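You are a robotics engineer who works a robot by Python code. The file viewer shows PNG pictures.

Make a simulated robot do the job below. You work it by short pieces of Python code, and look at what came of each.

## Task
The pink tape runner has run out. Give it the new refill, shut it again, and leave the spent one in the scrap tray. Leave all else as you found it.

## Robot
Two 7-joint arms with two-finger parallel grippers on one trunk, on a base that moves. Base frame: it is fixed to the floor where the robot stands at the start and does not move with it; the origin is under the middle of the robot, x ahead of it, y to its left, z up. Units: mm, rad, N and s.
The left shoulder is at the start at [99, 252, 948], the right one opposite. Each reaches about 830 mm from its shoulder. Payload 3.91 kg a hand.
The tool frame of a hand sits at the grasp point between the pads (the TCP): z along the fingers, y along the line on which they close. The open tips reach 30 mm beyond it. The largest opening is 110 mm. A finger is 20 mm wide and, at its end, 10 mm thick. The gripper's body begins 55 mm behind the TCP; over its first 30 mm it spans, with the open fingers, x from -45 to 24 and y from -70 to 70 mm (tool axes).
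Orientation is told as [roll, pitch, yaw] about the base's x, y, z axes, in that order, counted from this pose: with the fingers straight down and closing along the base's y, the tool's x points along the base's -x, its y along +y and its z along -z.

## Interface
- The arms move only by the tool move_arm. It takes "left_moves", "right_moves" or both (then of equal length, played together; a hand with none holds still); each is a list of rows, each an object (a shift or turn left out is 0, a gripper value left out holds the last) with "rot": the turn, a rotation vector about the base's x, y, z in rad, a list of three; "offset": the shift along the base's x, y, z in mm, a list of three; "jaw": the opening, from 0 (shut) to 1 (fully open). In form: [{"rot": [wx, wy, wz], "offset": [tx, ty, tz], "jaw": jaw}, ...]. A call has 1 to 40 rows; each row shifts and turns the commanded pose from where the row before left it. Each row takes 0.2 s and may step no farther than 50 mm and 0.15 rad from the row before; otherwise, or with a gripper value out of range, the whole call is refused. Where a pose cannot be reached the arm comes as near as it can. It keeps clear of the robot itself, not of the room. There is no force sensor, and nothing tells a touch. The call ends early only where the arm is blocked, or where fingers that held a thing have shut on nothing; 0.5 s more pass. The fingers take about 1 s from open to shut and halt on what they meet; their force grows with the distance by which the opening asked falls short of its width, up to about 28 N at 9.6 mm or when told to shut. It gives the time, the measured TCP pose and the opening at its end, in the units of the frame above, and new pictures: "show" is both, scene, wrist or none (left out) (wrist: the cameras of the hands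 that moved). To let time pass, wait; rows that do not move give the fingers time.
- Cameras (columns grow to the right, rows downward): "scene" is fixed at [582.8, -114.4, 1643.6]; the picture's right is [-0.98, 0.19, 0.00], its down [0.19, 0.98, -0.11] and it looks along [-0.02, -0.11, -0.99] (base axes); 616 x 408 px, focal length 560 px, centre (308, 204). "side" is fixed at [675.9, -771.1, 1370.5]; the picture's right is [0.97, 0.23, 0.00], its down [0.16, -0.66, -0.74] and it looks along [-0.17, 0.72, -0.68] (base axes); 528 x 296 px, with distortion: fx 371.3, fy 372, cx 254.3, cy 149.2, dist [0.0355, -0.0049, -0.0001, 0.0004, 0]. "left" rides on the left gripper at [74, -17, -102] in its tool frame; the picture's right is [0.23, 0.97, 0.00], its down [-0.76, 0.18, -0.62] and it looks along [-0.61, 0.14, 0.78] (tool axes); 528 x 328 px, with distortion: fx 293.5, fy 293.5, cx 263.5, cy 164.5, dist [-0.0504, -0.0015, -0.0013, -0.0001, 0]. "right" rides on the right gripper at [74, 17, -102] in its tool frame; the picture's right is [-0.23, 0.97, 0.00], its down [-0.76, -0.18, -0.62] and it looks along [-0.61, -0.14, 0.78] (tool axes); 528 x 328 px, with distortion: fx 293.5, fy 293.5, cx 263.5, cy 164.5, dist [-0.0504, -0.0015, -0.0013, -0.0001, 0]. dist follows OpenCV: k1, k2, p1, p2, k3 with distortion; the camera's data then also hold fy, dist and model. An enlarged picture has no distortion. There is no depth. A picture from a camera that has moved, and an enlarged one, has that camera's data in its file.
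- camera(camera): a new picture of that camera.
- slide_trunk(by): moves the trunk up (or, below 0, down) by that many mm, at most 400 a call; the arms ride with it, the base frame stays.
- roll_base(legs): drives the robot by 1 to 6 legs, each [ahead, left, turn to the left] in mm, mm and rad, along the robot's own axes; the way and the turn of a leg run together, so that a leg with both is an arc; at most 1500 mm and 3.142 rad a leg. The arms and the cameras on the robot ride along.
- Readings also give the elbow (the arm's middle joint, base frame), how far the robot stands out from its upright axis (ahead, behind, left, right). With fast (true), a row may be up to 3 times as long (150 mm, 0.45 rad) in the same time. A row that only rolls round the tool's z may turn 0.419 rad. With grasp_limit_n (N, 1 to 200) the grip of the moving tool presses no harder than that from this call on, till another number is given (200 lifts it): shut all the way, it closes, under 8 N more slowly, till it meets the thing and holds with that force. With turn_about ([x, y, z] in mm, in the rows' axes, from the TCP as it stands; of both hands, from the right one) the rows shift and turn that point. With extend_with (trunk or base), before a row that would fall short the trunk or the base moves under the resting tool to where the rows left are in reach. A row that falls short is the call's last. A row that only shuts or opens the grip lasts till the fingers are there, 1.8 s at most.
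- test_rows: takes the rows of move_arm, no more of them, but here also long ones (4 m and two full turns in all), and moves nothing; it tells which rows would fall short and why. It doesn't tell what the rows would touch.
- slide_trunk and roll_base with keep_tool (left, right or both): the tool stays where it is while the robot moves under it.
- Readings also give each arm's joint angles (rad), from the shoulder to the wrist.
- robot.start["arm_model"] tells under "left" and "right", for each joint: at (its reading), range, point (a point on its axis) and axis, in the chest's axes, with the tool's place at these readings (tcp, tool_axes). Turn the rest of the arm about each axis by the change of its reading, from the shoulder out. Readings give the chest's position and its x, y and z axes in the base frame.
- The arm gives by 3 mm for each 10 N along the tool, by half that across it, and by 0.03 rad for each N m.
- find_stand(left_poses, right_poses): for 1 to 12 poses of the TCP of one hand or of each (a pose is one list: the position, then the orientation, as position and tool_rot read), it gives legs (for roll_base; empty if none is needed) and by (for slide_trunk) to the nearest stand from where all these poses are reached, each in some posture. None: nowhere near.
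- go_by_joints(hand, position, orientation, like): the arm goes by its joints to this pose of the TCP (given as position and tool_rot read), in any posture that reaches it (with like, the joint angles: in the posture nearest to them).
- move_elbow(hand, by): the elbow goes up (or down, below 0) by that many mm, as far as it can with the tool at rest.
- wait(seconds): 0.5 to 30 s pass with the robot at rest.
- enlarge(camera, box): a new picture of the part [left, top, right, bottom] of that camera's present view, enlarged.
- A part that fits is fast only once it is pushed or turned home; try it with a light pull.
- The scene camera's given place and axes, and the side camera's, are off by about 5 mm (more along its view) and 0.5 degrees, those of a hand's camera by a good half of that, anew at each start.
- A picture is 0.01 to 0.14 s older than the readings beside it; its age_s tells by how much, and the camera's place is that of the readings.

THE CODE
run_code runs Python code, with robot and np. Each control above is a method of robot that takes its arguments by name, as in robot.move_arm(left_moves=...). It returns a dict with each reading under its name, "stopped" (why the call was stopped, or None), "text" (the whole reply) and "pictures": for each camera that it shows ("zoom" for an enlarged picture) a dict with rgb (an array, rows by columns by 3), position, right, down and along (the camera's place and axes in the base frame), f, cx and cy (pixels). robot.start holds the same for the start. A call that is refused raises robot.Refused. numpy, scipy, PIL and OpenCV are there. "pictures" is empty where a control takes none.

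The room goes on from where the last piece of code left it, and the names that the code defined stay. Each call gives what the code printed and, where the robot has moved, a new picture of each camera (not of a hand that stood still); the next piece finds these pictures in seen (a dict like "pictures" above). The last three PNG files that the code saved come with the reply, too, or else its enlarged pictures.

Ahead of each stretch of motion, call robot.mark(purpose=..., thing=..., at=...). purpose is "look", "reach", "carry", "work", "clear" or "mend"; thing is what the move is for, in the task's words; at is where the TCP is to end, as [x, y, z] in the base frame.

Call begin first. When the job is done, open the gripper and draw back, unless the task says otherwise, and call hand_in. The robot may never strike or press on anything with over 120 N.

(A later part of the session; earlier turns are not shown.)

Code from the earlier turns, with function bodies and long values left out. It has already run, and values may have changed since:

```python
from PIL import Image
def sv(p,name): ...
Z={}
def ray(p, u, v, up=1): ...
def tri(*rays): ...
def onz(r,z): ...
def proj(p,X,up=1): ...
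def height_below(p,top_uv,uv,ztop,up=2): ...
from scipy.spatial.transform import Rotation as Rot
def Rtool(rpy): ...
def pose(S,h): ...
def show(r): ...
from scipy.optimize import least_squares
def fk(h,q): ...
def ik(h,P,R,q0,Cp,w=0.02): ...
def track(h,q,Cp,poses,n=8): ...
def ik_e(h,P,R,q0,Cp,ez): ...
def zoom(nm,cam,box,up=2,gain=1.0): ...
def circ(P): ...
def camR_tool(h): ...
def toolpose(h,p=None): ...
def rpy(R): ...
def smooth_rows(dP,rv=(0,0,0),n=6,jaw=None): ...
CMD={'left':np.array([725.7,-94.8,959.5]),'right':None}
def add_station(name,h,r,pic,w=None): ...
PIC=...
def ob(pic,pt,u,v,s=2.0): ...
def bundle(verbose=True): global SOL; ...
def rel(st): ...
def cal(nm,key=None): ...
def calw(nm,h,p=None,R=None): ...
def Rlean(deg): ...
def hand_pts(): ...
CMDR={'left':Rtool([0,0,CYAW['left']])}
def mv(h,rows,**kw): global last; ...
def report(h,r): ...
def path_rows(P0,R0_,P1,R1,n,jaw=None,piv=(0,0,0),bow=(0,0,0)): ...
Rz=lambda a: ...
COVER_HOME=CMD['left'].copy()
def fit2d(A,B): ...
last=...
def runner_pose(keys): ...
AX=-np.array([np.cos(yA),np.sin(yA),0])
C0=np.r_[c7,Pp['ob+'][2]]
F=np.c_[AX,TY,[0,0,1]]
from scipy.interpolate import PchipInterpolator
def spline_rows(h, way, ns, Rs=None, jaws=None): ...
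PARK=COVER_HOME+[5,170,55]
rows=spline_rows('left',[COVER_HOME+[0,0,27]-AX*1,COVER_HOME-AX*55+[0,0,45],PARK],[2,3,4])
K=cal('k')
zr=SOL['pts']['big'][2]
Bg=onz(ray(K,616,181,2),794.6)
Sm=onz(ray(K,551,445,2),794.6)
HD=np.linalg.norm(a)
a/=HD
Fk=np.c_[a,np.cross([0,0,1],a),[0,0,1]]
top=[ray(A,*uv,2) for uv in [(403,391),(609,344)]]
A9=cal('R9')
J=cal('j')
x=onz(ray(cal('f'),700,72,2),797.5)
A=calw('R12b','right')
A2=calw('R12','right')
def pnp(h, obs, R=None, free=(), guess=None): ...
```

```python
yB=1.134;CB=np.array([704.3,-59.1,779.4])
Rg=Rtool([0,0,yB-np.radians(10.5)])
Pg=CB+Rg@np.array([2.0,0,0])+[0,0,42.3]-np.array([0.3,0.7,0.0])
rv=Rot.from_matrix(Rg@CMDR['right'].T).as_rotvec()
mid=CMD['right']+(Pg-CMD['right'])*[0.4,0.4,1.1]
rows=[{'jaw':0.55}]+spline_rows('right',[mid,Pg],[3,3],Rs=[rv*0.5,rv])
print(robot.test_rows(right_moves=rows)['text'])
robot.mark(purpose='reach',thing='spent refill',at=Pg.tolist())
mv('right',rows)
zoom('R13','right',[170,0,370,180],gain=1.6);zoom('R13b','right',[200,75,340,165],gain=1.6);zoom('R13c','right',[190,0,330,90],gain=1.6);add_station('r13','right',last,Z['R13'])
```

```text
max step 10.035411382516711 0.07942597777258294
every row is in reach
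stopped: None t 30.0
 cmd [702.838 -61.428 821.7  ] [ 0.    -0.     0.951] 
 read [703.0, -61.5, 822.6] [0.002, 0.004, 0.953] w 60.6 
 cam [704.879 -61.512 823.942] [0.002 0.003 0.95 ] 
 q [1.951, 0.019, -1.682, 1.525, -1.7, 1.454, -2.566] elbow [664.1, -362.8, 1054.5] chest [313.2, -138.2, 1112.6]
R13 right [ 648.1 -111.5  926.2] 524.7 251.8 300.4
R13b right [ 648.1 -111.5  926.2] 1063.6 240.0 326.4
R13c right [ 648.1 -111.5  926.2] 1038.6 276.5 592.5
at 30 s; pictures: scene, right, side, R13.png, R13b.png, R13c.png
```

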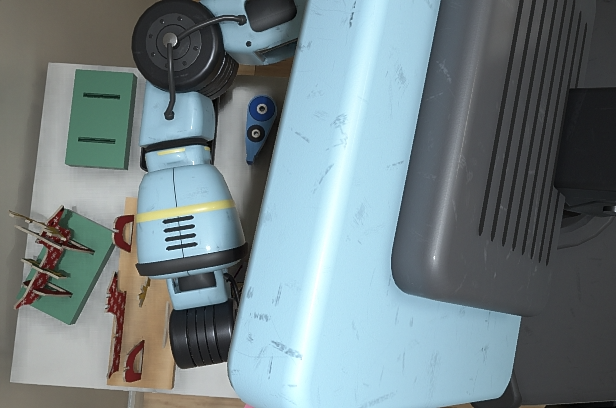

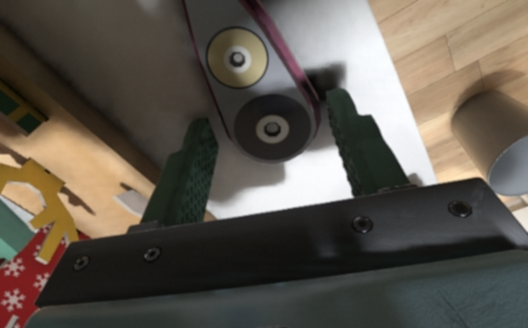

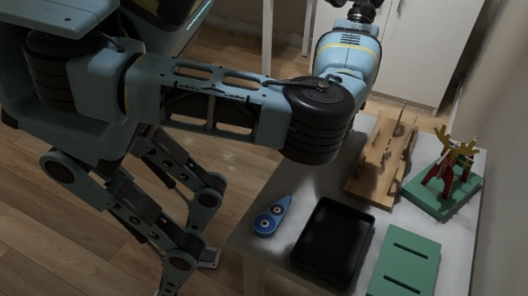

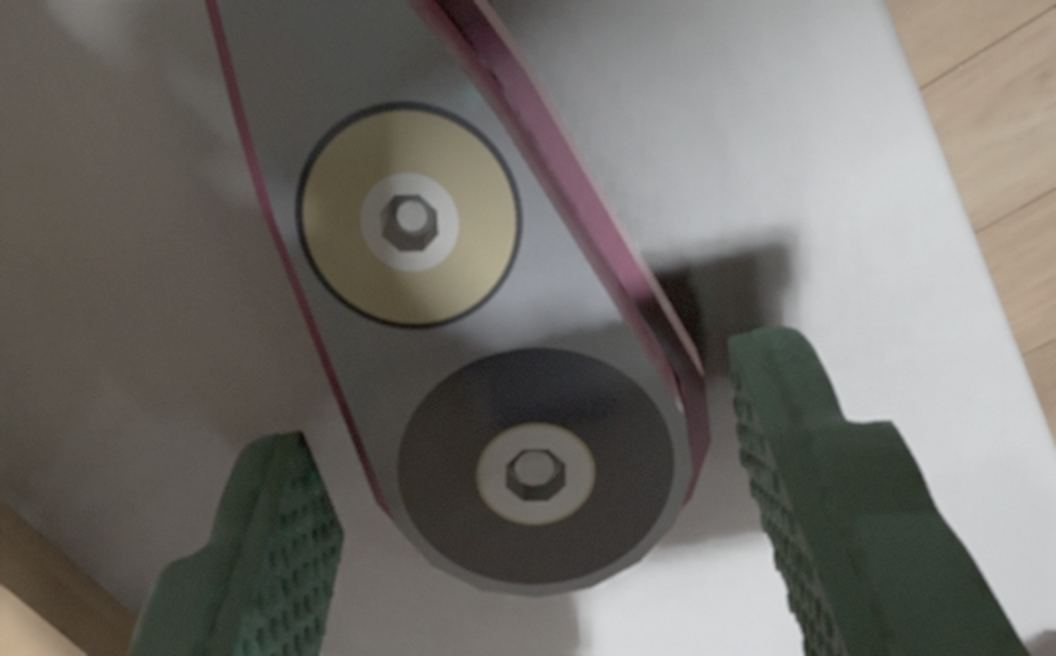

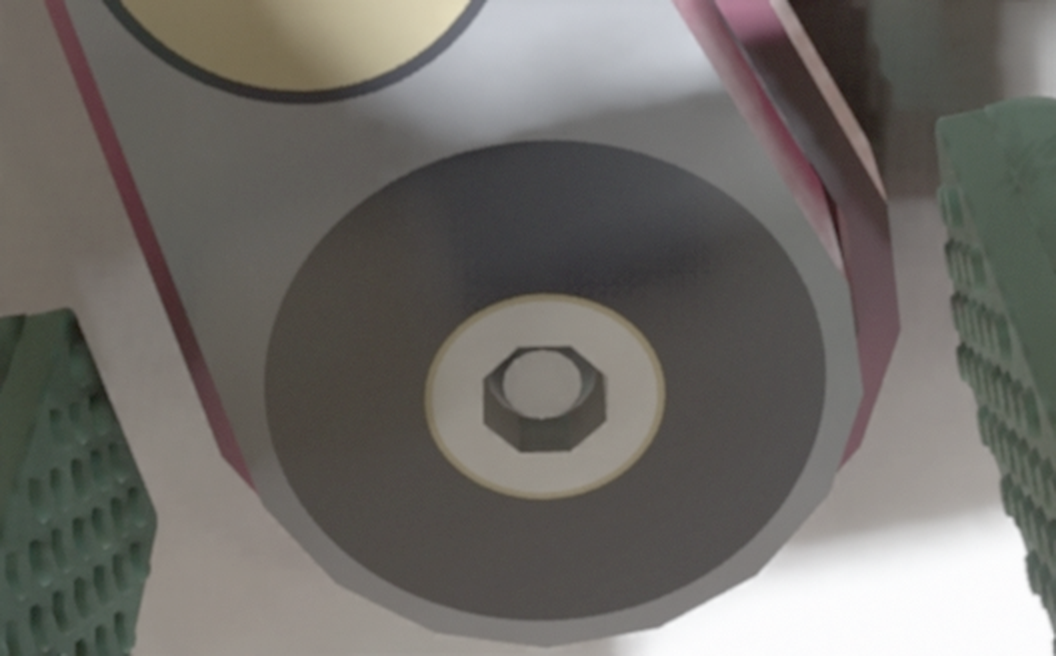

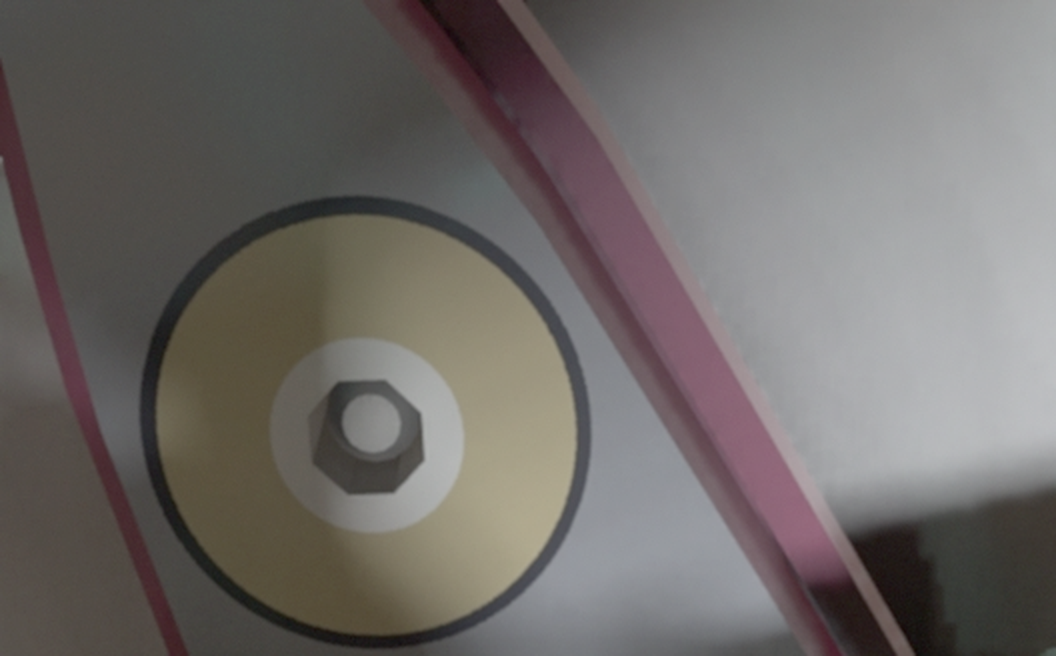

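```python
H=19.3
d,y=pnp('right',[('R13b',545,399,(0,0,H)),('R13c',366,437,(40,0,H)),('R13b',900,329,(0,26.9,10.1)),('R13b',223,454,(0,-26.9,10.1))])
p,R=toolpose('right');print(d,y,'big hole in tool',R.T@(d+[0,0,H]),'tip h',-d[2]-30,'rel yaw',np.degrees(y-rpy(R)[2]))
A=calw('R13b','right',np.zeros(3),np.eye(3))
for uv in [(937,121),(72,308),(157,520)]: print(onz(ray(A,*uv,2),30))
```

```text
pnp res [-11.2  38.2  38.1  10.7  -9.3 -63.4 -25.7  13.1]
[  1.792   2.87  -40.606] 1.0434956457995093 big hole in tool [-3.44   0.168 21.296] tip h 10.605754626969741 rel yaw 5.374516065888477
[ 9.619 31.2   30.   ]
[  9.45  -31.026  30.   ]
[ -9.705 -31.087  30.   ]
at 30 s; pictures: none, as the robot has not moved
```

```python
d,y=pnp('right',[('R13b',545,399,(0,0,H)),('R13c',366,437,(40,0,H)),('R13b',886,203,(0,26.9,10.1)),('R13b',900,329,(-10.3,24.85,10.1)),('R13b',223,454,(0,-26.9,10.1))])
print(d,y,'big hole in tool',R.T@(d+[0,0,H]),'tip h',-d[2]-30,'rel yaw',np.degrees(y-rpy(R)[2]))
Ac=calw('R13c','right',np.zeros(3),np.eye(3))
for z in (22,23,24,25):
    b=onz(ray(A,545,399,2),z);s=onz(ray(Ac,366,437,2),z);print(z,b,s,np.linalg.norm(b-s),circ(np.array([onz(ray(A,*uv,2),z) for uv in [(863,390),(831,489),(758,572),(661,626),(547,647),(435,631),(334,581)]])))
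```

```text
pnp res [-1.9  0.4  1.  -1.4 -0.5  0.1 -0.1 -0.6  1.5  1.8]
[  0.787   2.945 -44.509] 1.132232746560758 big hole in tool [-2.929  1.021 25.203] tip h 14.509318194796023 rel yaw 10.458777425735153
22 [-0.972  1.527 22.   ] [37.357 -5.757 22.   ] 39.015285373204875 (array([-0.804,  1.452]), np.float64(22.249746416976045))
23 [-1.582  1.412 23.   ] [37.048 -5.929 23.   ] 39.321204225580836 (array([-1.412,  1.337]), np.float64(22.424206678497338))
24 [-2.191  1.298 24.   ] [36.739 -6.101 24.   ] 39.62712307795678 (array([-2.02 ,  1.222]), np.float64(22.598666940018628))
25 [-2.8    1.183 25.   ] [36.431 -6.273 25.   ] 39.93304193033273 (array([-2.628,  1.107]), np.float64(22.773127201539936))
at 30 s; pictures: none, as the robot has not moved
```

```python
d=R@np.array([-0.6,1.1,0])+[0,0,-2.0]
mv('right',[{'offset':d.tolist(),'jaw':0.47},{'jaw':0.47},{'jaw':0.0}],grasp_limit_n=20)
zoom('R14b','right',[200,75,340,165],gain=1.6);zoom('R14c','right',[190,0,330,90],gain=1.6)
REF_HOME=CMD['right'].copy();REF_R=CMDR['right'].copy()
robot.mark(purpose='work',thing='spent refill',at=(REF_HOME+[0,0,20]).tolist())
mv('right',smooth_rows([0,0,20],n=6))
zoom('R15','right',[170,0,370,180],gain=1.6);
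```

```text
stopped: None t 31.3
 cmd [702.292 -60.3   819.701] [ 0.    -0.     0.951] 
 read [703.9, -60.9, 819.2] [0.002, 0.004, 0.953] w 44.3 
 cam [704.296 -59.758 820.812] [0.002 0.005 0.953] 
 q [1.946, 0.014, -1.686, 1.52, -1.703, 1.45, -2.564] elbow [663.5, -361.8, 1051.5] chest [313.2, -138.1, 1112.6]
R14b right [ 647.8 -109.8  923.2] 1063.6 240.0 326.4
R14c right [ 647.8 -109.8  923.2] 1038.6 276.5 592.5
stopped: None t 33.0
 cmd [702.292 -60.3   839.701] [ 0.    -0.     0.951] 
 read [703.2, -59.4, 839.9] [0.002, 0.004, 0.953] w 44.3 
 cam [703.888 -58.982 840.958] [0.001 0.004 0.952] 
 q [1.976, 0.014, -1.66, 1.534, -1.676, 1.478, -2.557] elbow [664.6, -362.1, 1061.8] chest [313.2, -138.1, 1112.6]
R15 right [ 647.2 -108.9  943.3] 524.7 251.8 300.4
at 33 s; pictures: scene, right, side, R14b.png, R14c.png, R15.png
```

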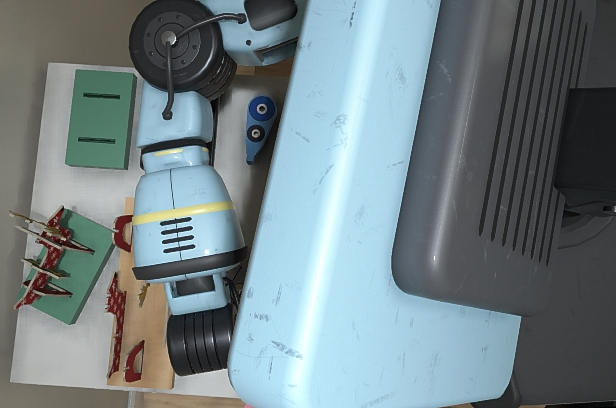

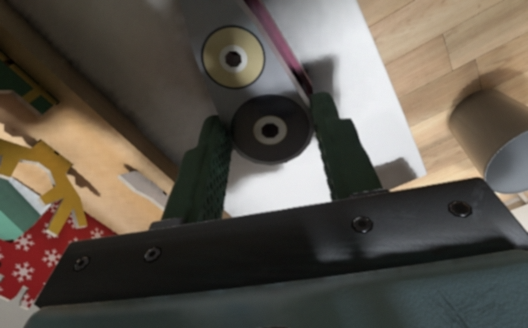

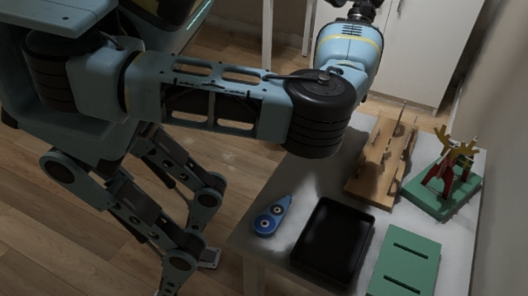

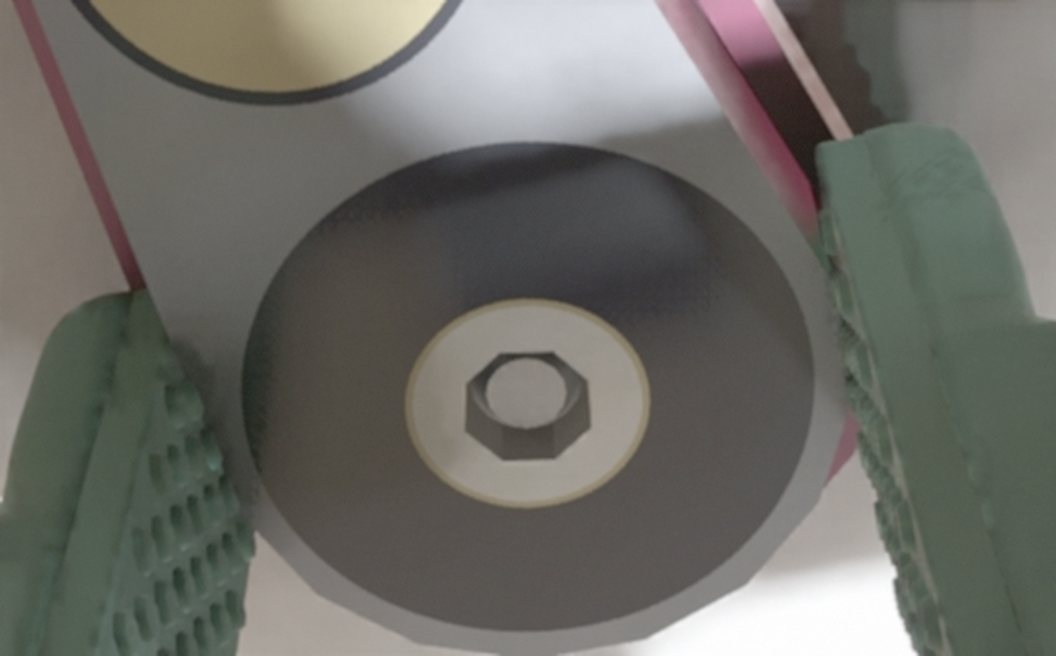

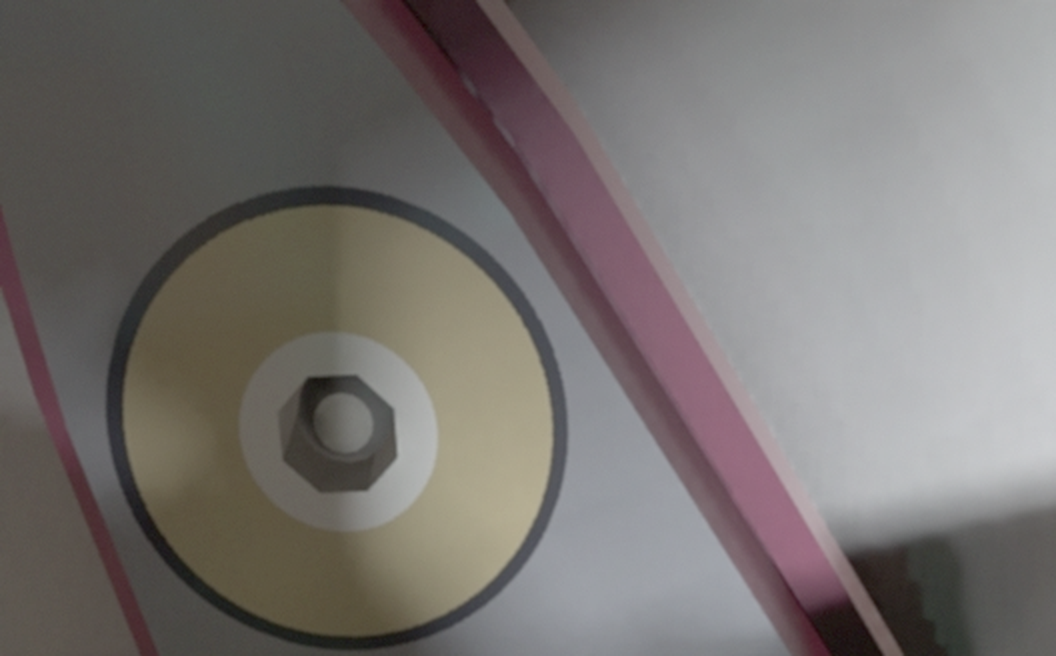

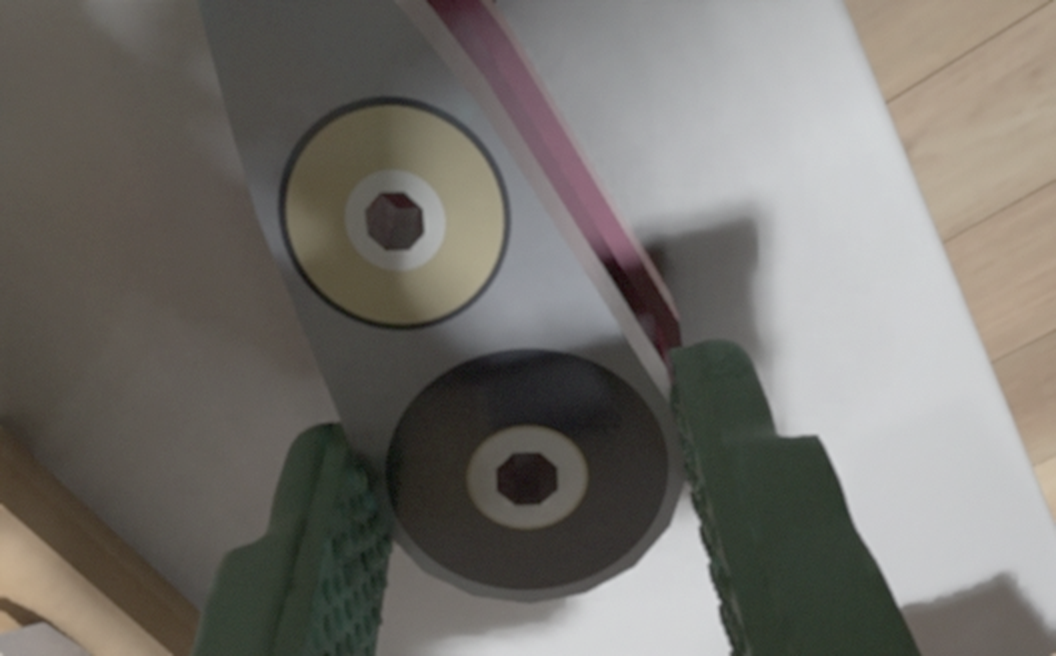

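```python
G=cal('g');Hh=cal('h')
print('rim',tri(ray(G,142,690,2),ray(Hh,872,190,2)),tri(ray(G,602,118,2),ray(Hh,441,392,2)))
TC=np.array([onz(ray(G,u,v,2),805) for u,v in [(192,85),(612,110),(562,722),(130,697)]]);tc=TC.mean(0);la=(TC[2]+TC[3]-TC[0]-TC[1]);la/=np.linalg.norm(la);print(TC,tc,np.degrees(np.arctan2(la[1],la[0])))
yT=np.arctan2(la[1],la[0])-np.pi-np.radians(10.5);dy=yT-0.951
PT=tc-33*la;PT[2]=821.3
z=np.array([0,0,1.])
rows=spline_rows('right',[np.array([702,-95,876.]),np.array([PT[0]-1,PT[1]+8,868]),PT],[4,19,4],Rs=[z*dy*0.12,z*dy*0.965,z*dy])
print(robot.test_rows(right_moves=rows)['text'],PT,dy)
```

```text
rim (array([ 800.99 , -306.933,  801.86 ]), [np.float64(0.021095928935539174), np.float64(0.021095928935678077)]) (array([ 660.55 , -428.299,  806.499]), [np.float64(0.6451234864406635), np.float64(0.6451234864406763)])
[[ 761.307 -458.435  805.   ]
 [ 657.154 -430.499  805.   ]
 [ 698.403 -277.183  805.   ]
 [ 803.447 -305.057  805.   ]] [ 730.078 -367.794  805.   ] 74.78903590576124
max step 20.314657292065295 0.16570414973159991
every row is in reach [ 721.419 -399.638  821.3  ] -2.9705373041014047
at 33 s; pictures: scene, side
```

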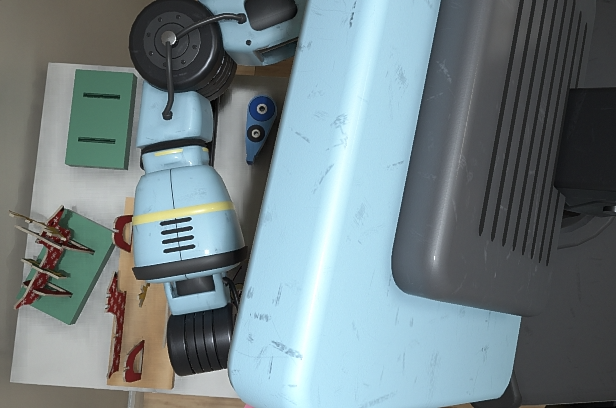

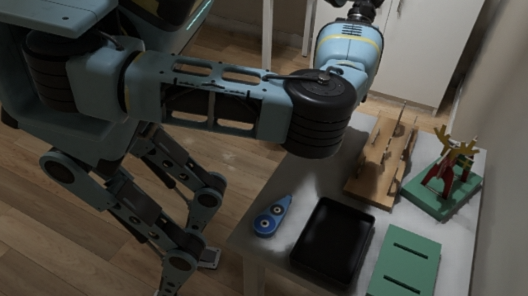

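```python
rows=spline_rows('right',[np.array([702,-95,876.]),np.array([712,-260,880.]),np.array([PT[0]-1,PT[1]+8,868]),PT],[4,9,11,4],Rs=[z*dy*0.12,z*dy*0.535,z*dy*0.965,z*dy])
print(robot.test_rows(right_moves=rows)['text'])
robot.mark(purpose='carry',thing='spent refill',at=PT.tolist())
mv('right',rows)
zoom('R16','right',[130,0,410,200],gain=1.8);zoom('S16','side',[302,112,358,160],gain=1.7);zoom('S16b','side',[280,185,390,296],gain=1.8);
```

```text
max step 21.058720500659874 0.14827795223684945
every row is in reach
stopped: None t 39.0
 cmd [ 721.419 -399.638  821.3  ] [ 0.    0.   -2.02] 
 read [722.1, -400.6, 821.2] [0.006, 0.002, -2.02] w 44.3 
 cam [ 722.69  -399.064  821.663] [ 0.006  0.002 -2.024] 
 q [1.892, 0.972, -1.613, 1.995, -1.763, 1.429, -0.073] elbow [543.3, -648.3, 1057.6] chest [313.1, -138.0, 1112.4]
R16 right [ 770.  -340.   923.9] 469.4 252.9 270.5
S16 side [ 675.9 -771.1 1370.5] 2297.8 -203.3 229.5
S16b side [ 675.9 -771.1 1370.5] 998.0 48.2 -95.6
at 39 s; pictures: scene, right, side, R16.png, S16.png, S16b.png
```

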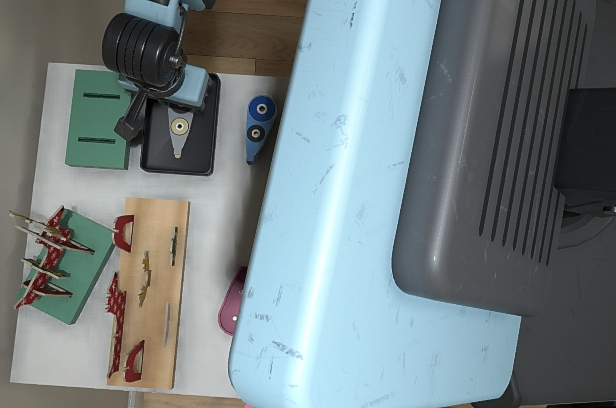

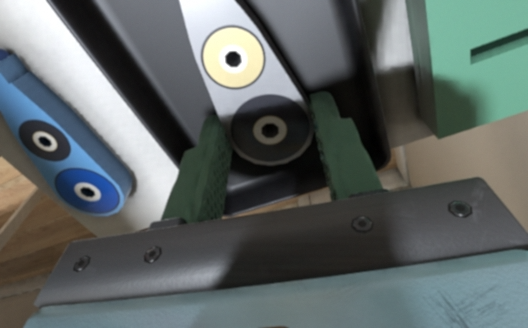

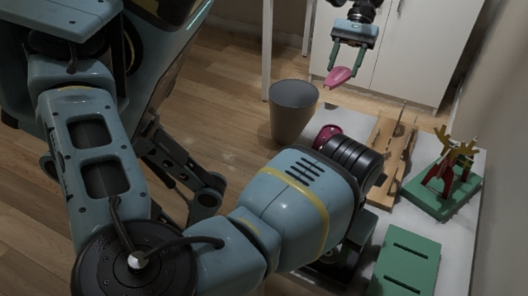

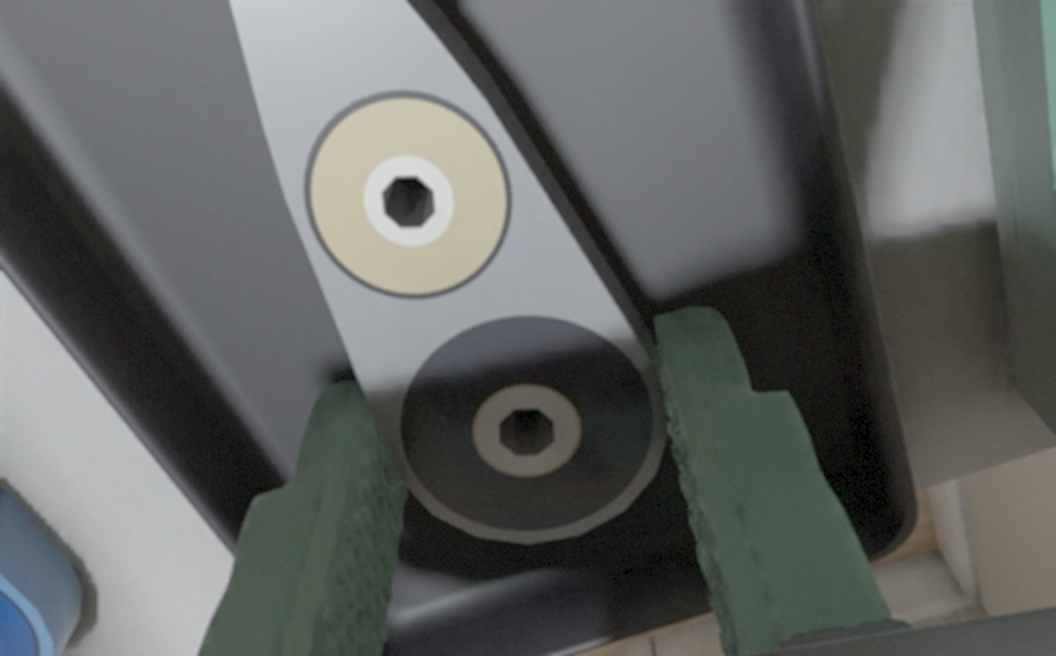

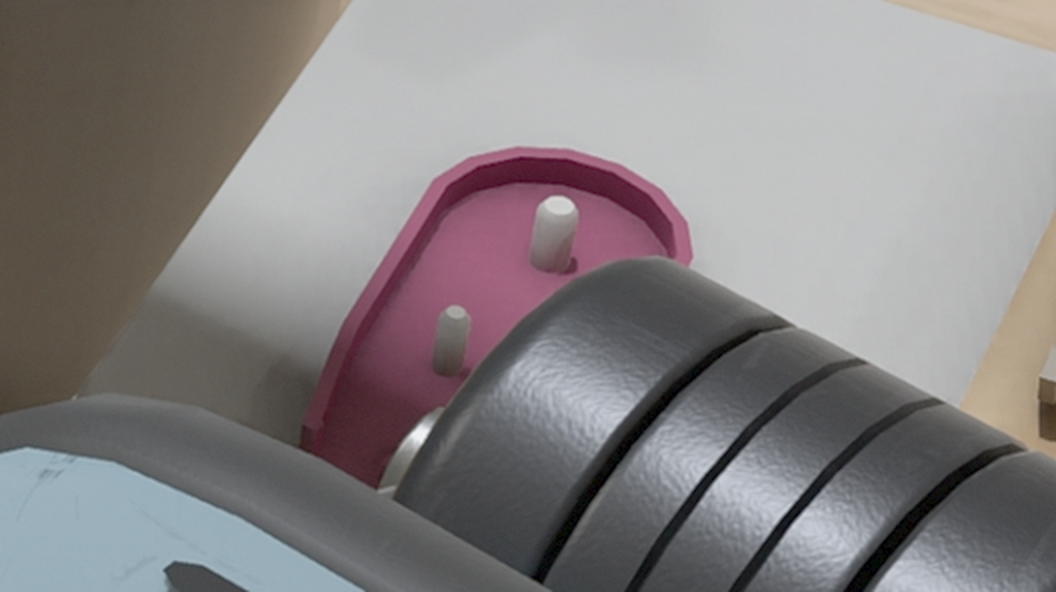

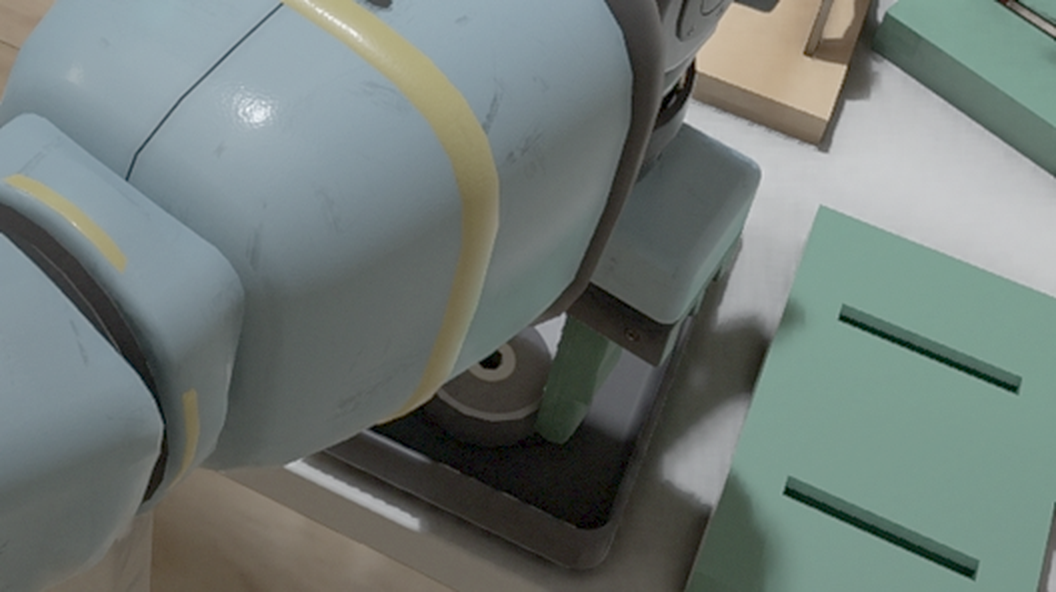

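```python
zoom('C16','scene',[200,252,270,340],gain=1.5)
Pp=SOL['pts'];a=Pp['small']-Pp['big'];yN=np.arctan2(a[1],a[0])-np.pi-np.radians(10.5)
Rn=Rtool([0,0,yN]);PN=Pp['big']+Rn@np.array([2.2,0,0])-[1,0,0];PN[2]=818.5;print(PN,yN)
robot.mark(purpose='clear',thing='spent refill',at=(PT+[0,0,35]).tolist())
dy2=yN-yT+0.002
rows=[{'jaw':0.52}]+spline_rows('right',[PT+[-2,0,32],(PT+PN)/2*[1,1,0]+[0,0,864],PN+[2,0,28],PN],[3,3,3,4],Rs=[z*0,z*dy2*0.5,z*dy2,z*dy2])
print(robot.test_rows(right_moves=rows)['text'])
mv('right',rows[:1])
robot.mark(purpose='reach',thing='new refill',at=PN.tolist())
mv('right',rows[1:])
zoom('R17b','right',[200,75,340,165],gain=1.6);zoom('R17c','right',[190,0,330,90],gain=1.6);zoom('S17','side',[302,112,358,160],gain=1.7);
```

```text
C16 scene [ 582.8 -114.4 1643.6] 2598.6 646.5 -222.5
[ 603.652 -362.699  818.5  ] -2.184081552473614
max step 25.14912481060718 0.033110865409153784
every row is in reach
stopped: None t 39.5
 cmd [ 721.419 -399.638  821.3  ] [ 0.    0.   -2.02] 
 read [722.2, -399.6, 819.8] [-0.003, -0.001, -2.022] w 57.1 
 cam [ 721.301 -399.697  820.062] [-0.005  0.    -2.024] 
 q [1.888, 0.97, -1.613, 1.99, -1.754, 1.431, -0.077] elbow [545.2, -647.4, 1059.2] chest [313.2, -138.1, 1112.3]
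stopped: None t 42.5
 cmd [ 603.652 -362.699  818.5  ] [ 0.     0.    -2.182] 
 read [603.6, -361.3, 819.6] [0.001, 0.0, -2.184] w 57.1 
 cam [ 603.438 -360.811  819.796] [-0.     0.    -2.187] 
 q [1.815, 1.025, -1.637, 2.405, -1.888, 1.477, 0.452] elbow [527.7, -658.9, 1048.8] chest [313.2, -138.2, 1112.5]
R17b right [ 660.3 -310.4  921.8] 1063.6 240.0 326.4
R17c right [ 660.3 -310.4  921.8] 1038.6 276.5 592.5
S17 side [ 675.9 -771.1 1370.5] 2297.8 -203.3 229.5
at 42 s; pictures: scene, right, side, R17b.png, R17c.png, S17.png
```

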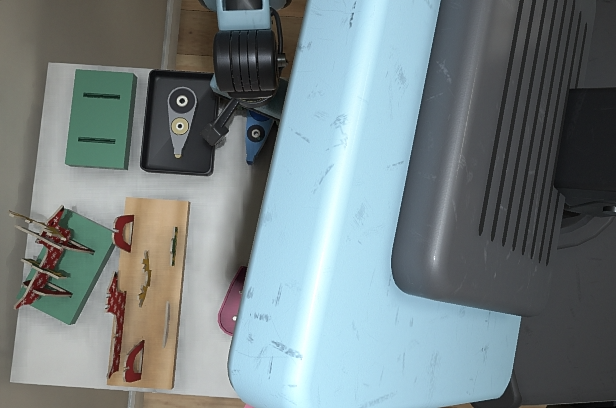

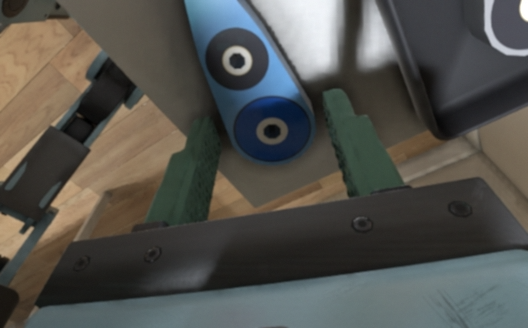

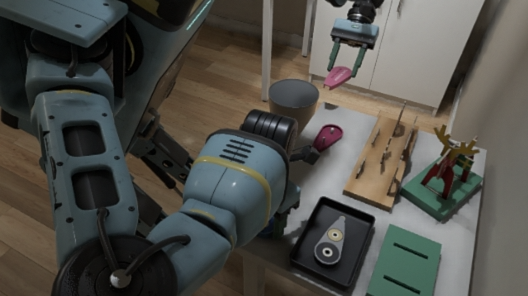

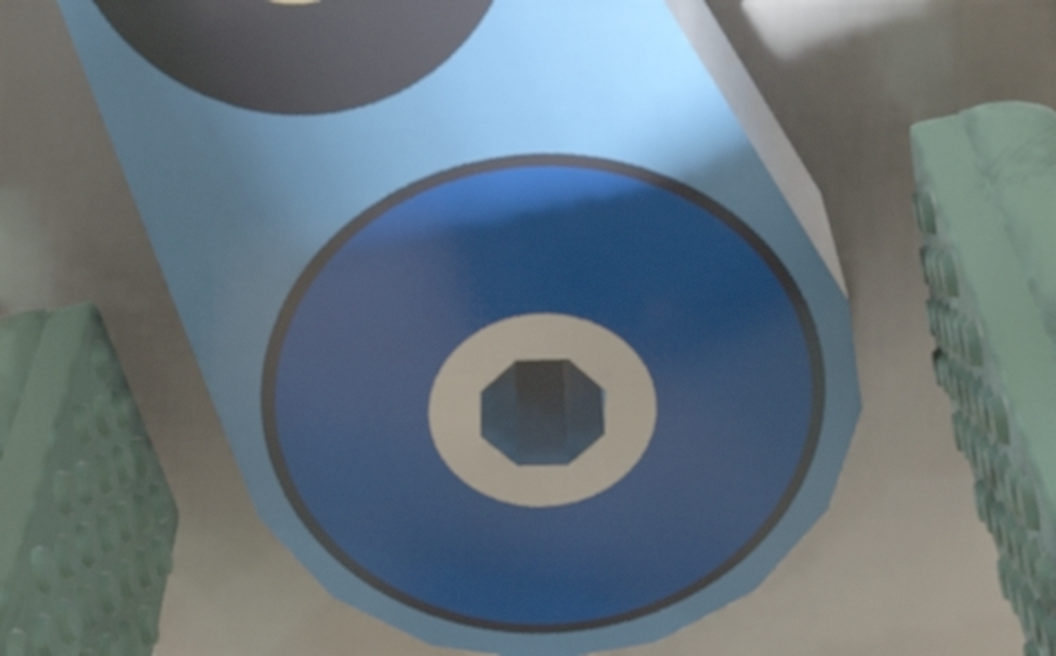

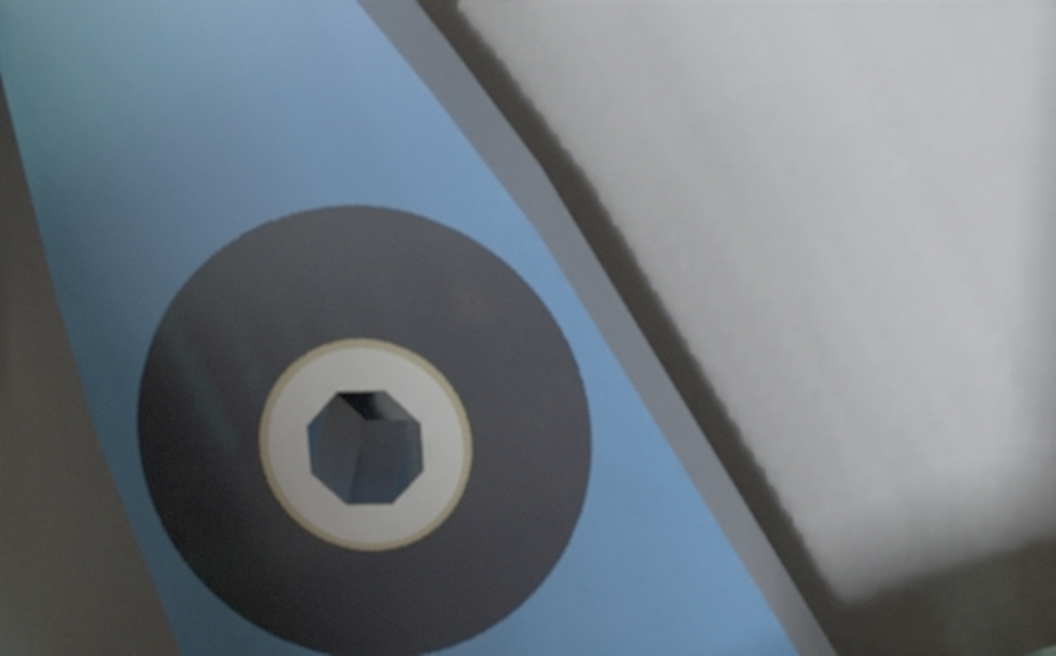

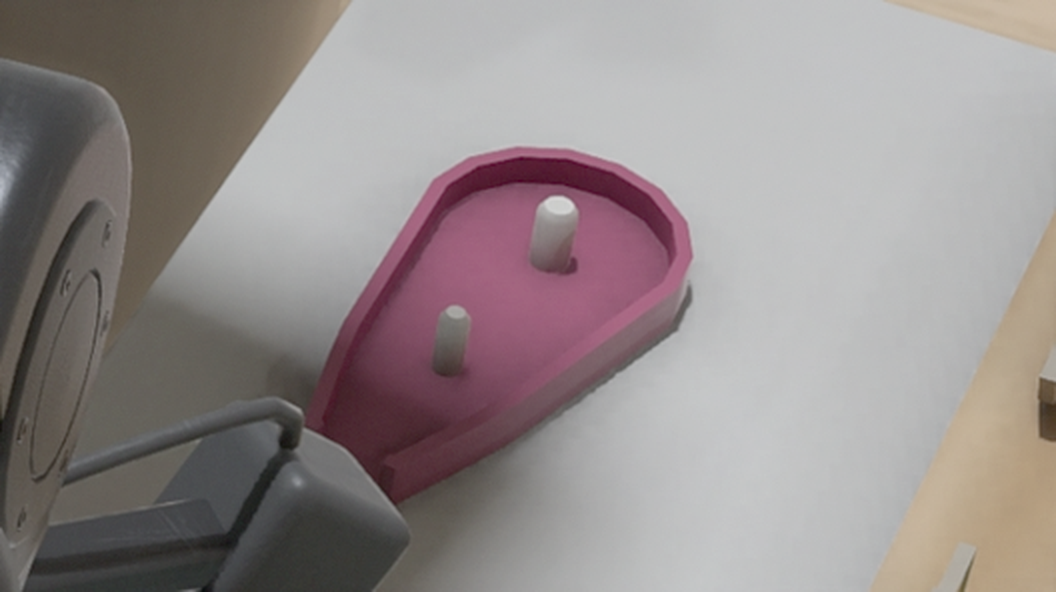

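```python
def inhand(nb,ub,nc,uc):
    A=calw(nb,'right',np.zeros(3),np.eye(3));Ac=calw(nc,'right',np.zeros(3),np.eye(3))
    from scipy.optimize import brentq
    zz=brentq(lambda z_:np.linalg.norm(onz(ray(A,*ub,2),z_)-onz(ray(Ac,*uc,2),z_))-40,5,60)
    b=onz(ray(A,*ub,2),zz);s=onz(ray(Ac,*uc,2),zz);print(b,s,np.degrees(np.arctan2(*(s-b)[1::-1])));return b,s
b14,s14=inhand('R14b',(528,406),'R14c',(338,433))
b17,s17=inhand('R17b',(543,412),'R17c',(365,448))
S17=cal('S17','side')
for zt in (795.5,796.5,797.5): 
    b=onz(ray(S17,558,206,2),zt);s=onz(ray(S17,455,313,2),zt);print(b,s,np.linalg.norm(b-s),np.arctan2(*(b-s)[1::-1]))
print(circ(np.array([onz(ray(S17,*uv,2),789.5) for uv in [(436,179),(470,157),(517,146),(570,149),(621,163),(662,188),(687,221),(692,256)]])))
zoom('C17','scene',[200,252,270,340],gain=1.5);
```

```text
[-1.318  0.232 22.093] [37.953 -7.368 22.093] -10.951595763198997
[-3.242  0.923 24.039] [36.089 -6.363 24.039] -10.494594041513071
[704.058 -57.329 795.5  ] [687.581 -93.861 795.5  ] 40.07571118486842 1.147085133778902
[704.014 -58.571 796.5  ] [687.565 -95.039 796.5  ] 40.00603008080958 1.1470851337789045
[703.969 -59.813 797.5  ] [687.55  -96.218 797.5  ] 39.93634897675094 1.147085133778903
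(array([704.454, -57.742]), np.float64(26.57095687669647))
C17 scene [ 582.8 -114.4 1643.6] 2598.6 646.5 -222.5
at 42 s; pictures: C17.png
```

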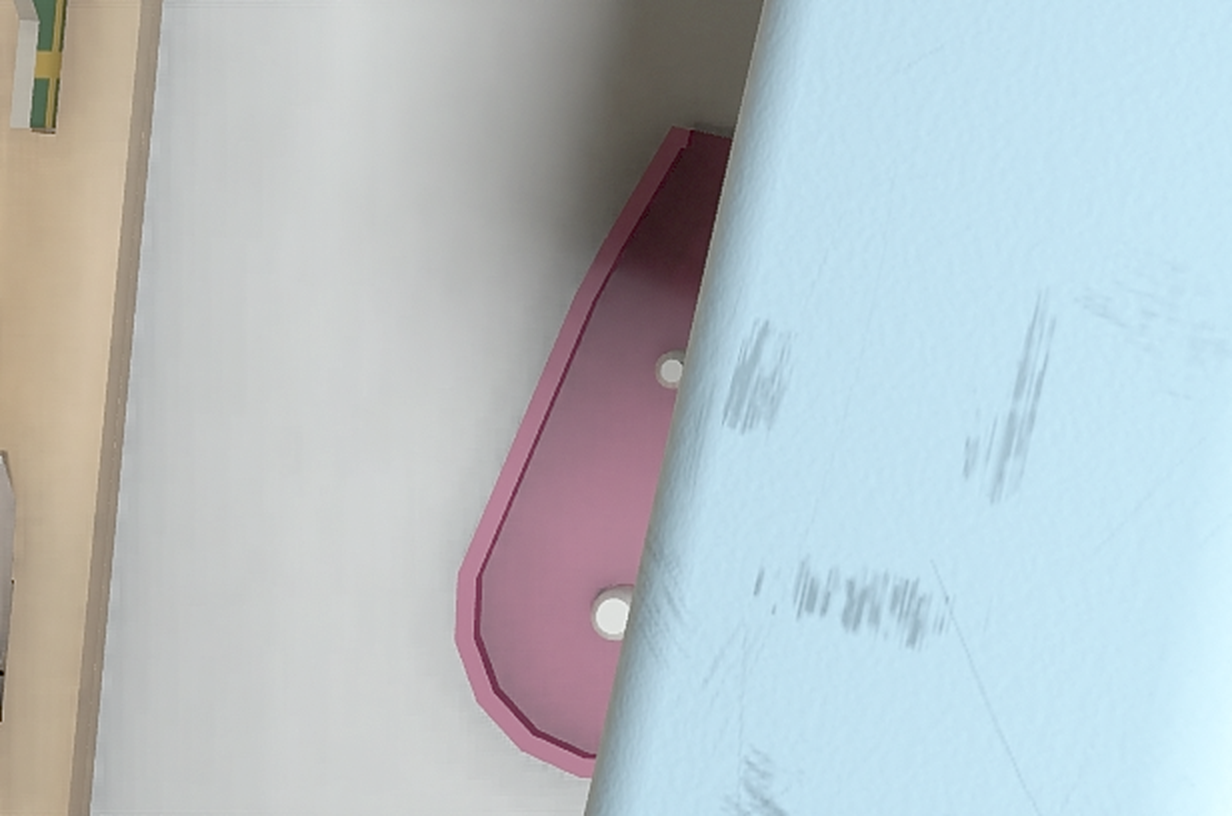

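```python
d=CMDR['right']@np.array([-1.5,0.8,0])+[0,0,-1.0]
mv('right',[{'offset':d.tolist(),'jaw':0.47},{'jaw':0.0}],grasp_limit_n=20)
zoom('R18b','right',[200,75,340,165],gain=1.6);zoom('R18c','right',[190,0,330,90],gain=1.6)
C17=cal('C17','scene')
pb=tri(ray(S17,558,206,2),ray(C17,611,616,2));ps=tri(ray(S17,455,313,2),ray(C17,671,371,2));print(pb,ps,np.arctan2(*(pb[0]-ps[0])[1::-1]))
```

```text
stopped: None t 43.3
 cmd [ 603.446 -364.387  817.5  ] [ 0.     0.    -2.182] 
 read [604.4, -364.2, 817.6] [0.001, 0.002, -2.186] w 44.0 
 cam [ 604.441 -363.44   818.917] [-0.001  0.001 -2.188] 
 q [1.812, 1.031, -1.639, 2.402, -1.892, 1.473, 0.445] elbow [522.7, -658.5, 1045.4] chest [313.2, -138.2, 1112.5]
R18b right [ 661.4 -313.3  921. ] 1063.6 240.0 326.4
R18c right [ 661.4 -313.3  921. ] 1038.6 276.5 592.5
(array([704.357, -58.541, 796.551]), [np.float64(0.34857781148135564), np.float64(0.3485778114814483)]) (array([687.794, -94.817, 796.358]), [np.float64(0.2290388166116409), np.float64(0.22903881661153308)]) 1.1424829336813376
at 43 s; pictures: scene, right, side, R18b.png, R18c.png
```

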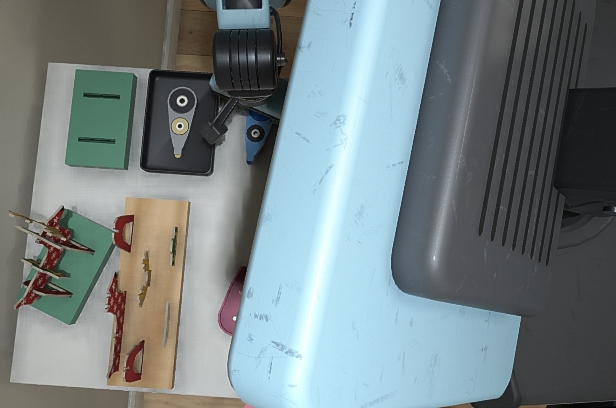

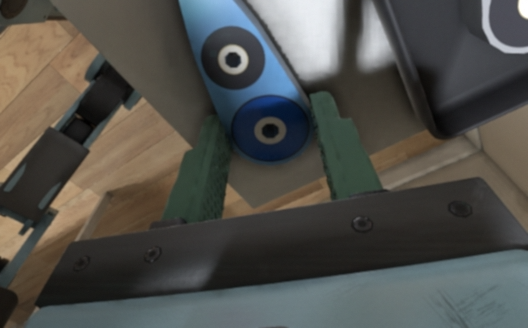

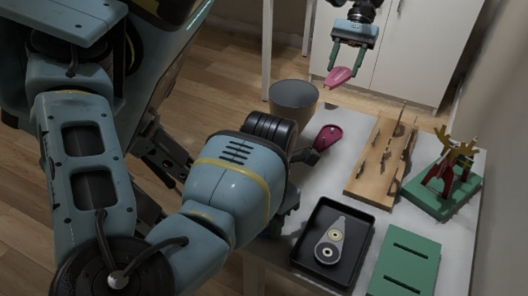

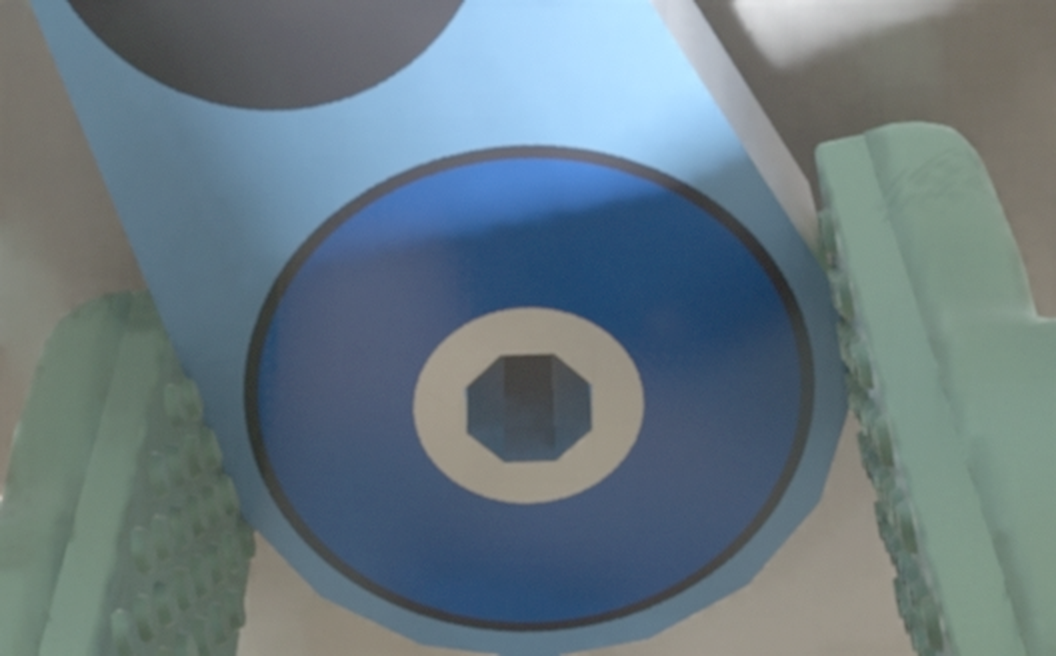

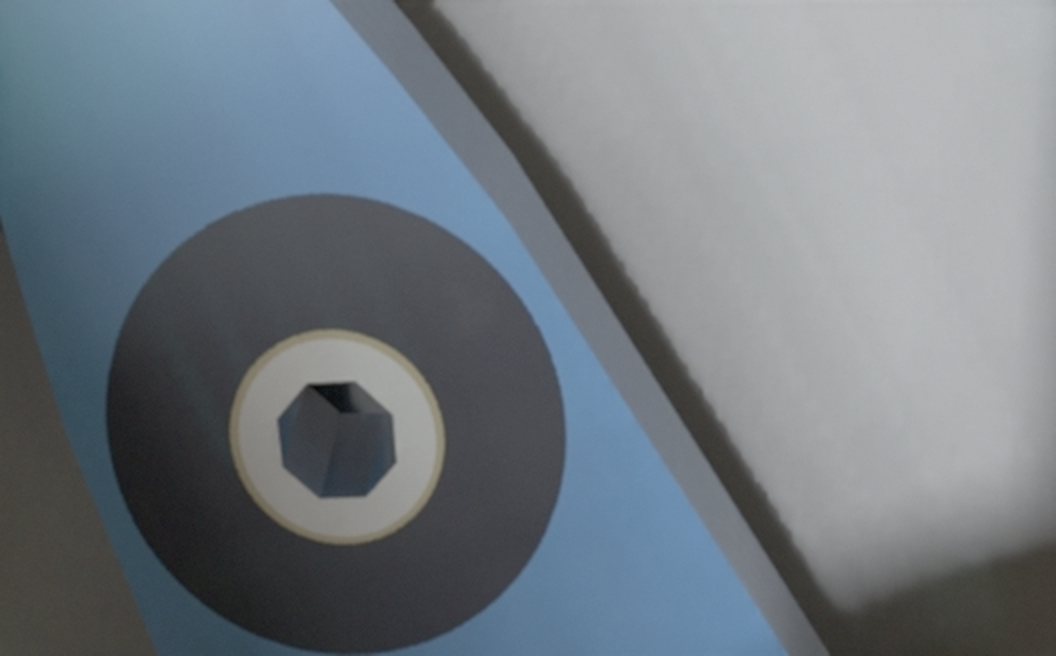

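```python
b18,s18=inhand('R18b',(529,408),'R18c',(337,440))
dy=0.951+2.182+0.003
P0=CMD['right'].copy();HOV=REF_HOME+[0,0,19]
rows=spline_rows('right',[P0+[3,8,48],np.array([650,-225,880.]),HOV+[-3,-8,32],HOV],[4,11,11,4],Rs=[z*dy*0.07,z*dy*0.53,z*dy*0.965,z*dy])
print(robot.test_rows(right_moves=rows)['text'])
mx=max(np.linalg.norm(r['rot']) for r in rows)
if mx>0.149: rows=spline_rows('right',[P0+[3,8,48],np.array([650,-225,880.]),HOV+[-3,-8,32],HOV],[4,12,12,4],Rs=[z*dy*0.07,z*dy*0.53,z*dy*0.965,z*dy])
robot.mark(purpose='carry',thing='new refill',at=REF_HOME.tolist())
mv('right',rows)
zoom('R19','right',[170,0,370,180],gain=1.6);zoom('R19b','right',[200,75,340,165],gain=1.6);zoom('R19c','right',[190,0,330,90],gain=1.6);
```

```text
[-1.829  0.196 22.639] [37.393 -7.654 22.639] -11.317489327542022
max step 18.755165237824897 0.15161090364667634
every row is in reach
max step 17.1820100305013 0.13797506846313948
stopped: None t 50.1
 cmd [702.292 -60.3   838.701] [0.    0.    0.954] 
 read [703.0, -58.9, 838.0] [-0.005, 0.0, 0.957] w 44.0 
 cam [701.876 -59.129 839.61 ] [-0.004 -0.001  0.954] 
 q [1.969, 0.016, -1.662, 1.539, -1.688, 1.477, -2.553] elbow [665.2, -361.6, 1061.5] chest [313.1, -138.1, 1112.9]
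R19 right [ 644.6 -109.3  941.5] 524.7 251.8 300.4
R19b right [ 644.6 -109.3  941.5] 1063.6 240.0 326.4
R19c right [ 644.6 -109.3  941.5] 1038.6 276.5 592.5
at 50 s; pictures: scene, right, side, R19.png, R19b.png, R19c.png
```

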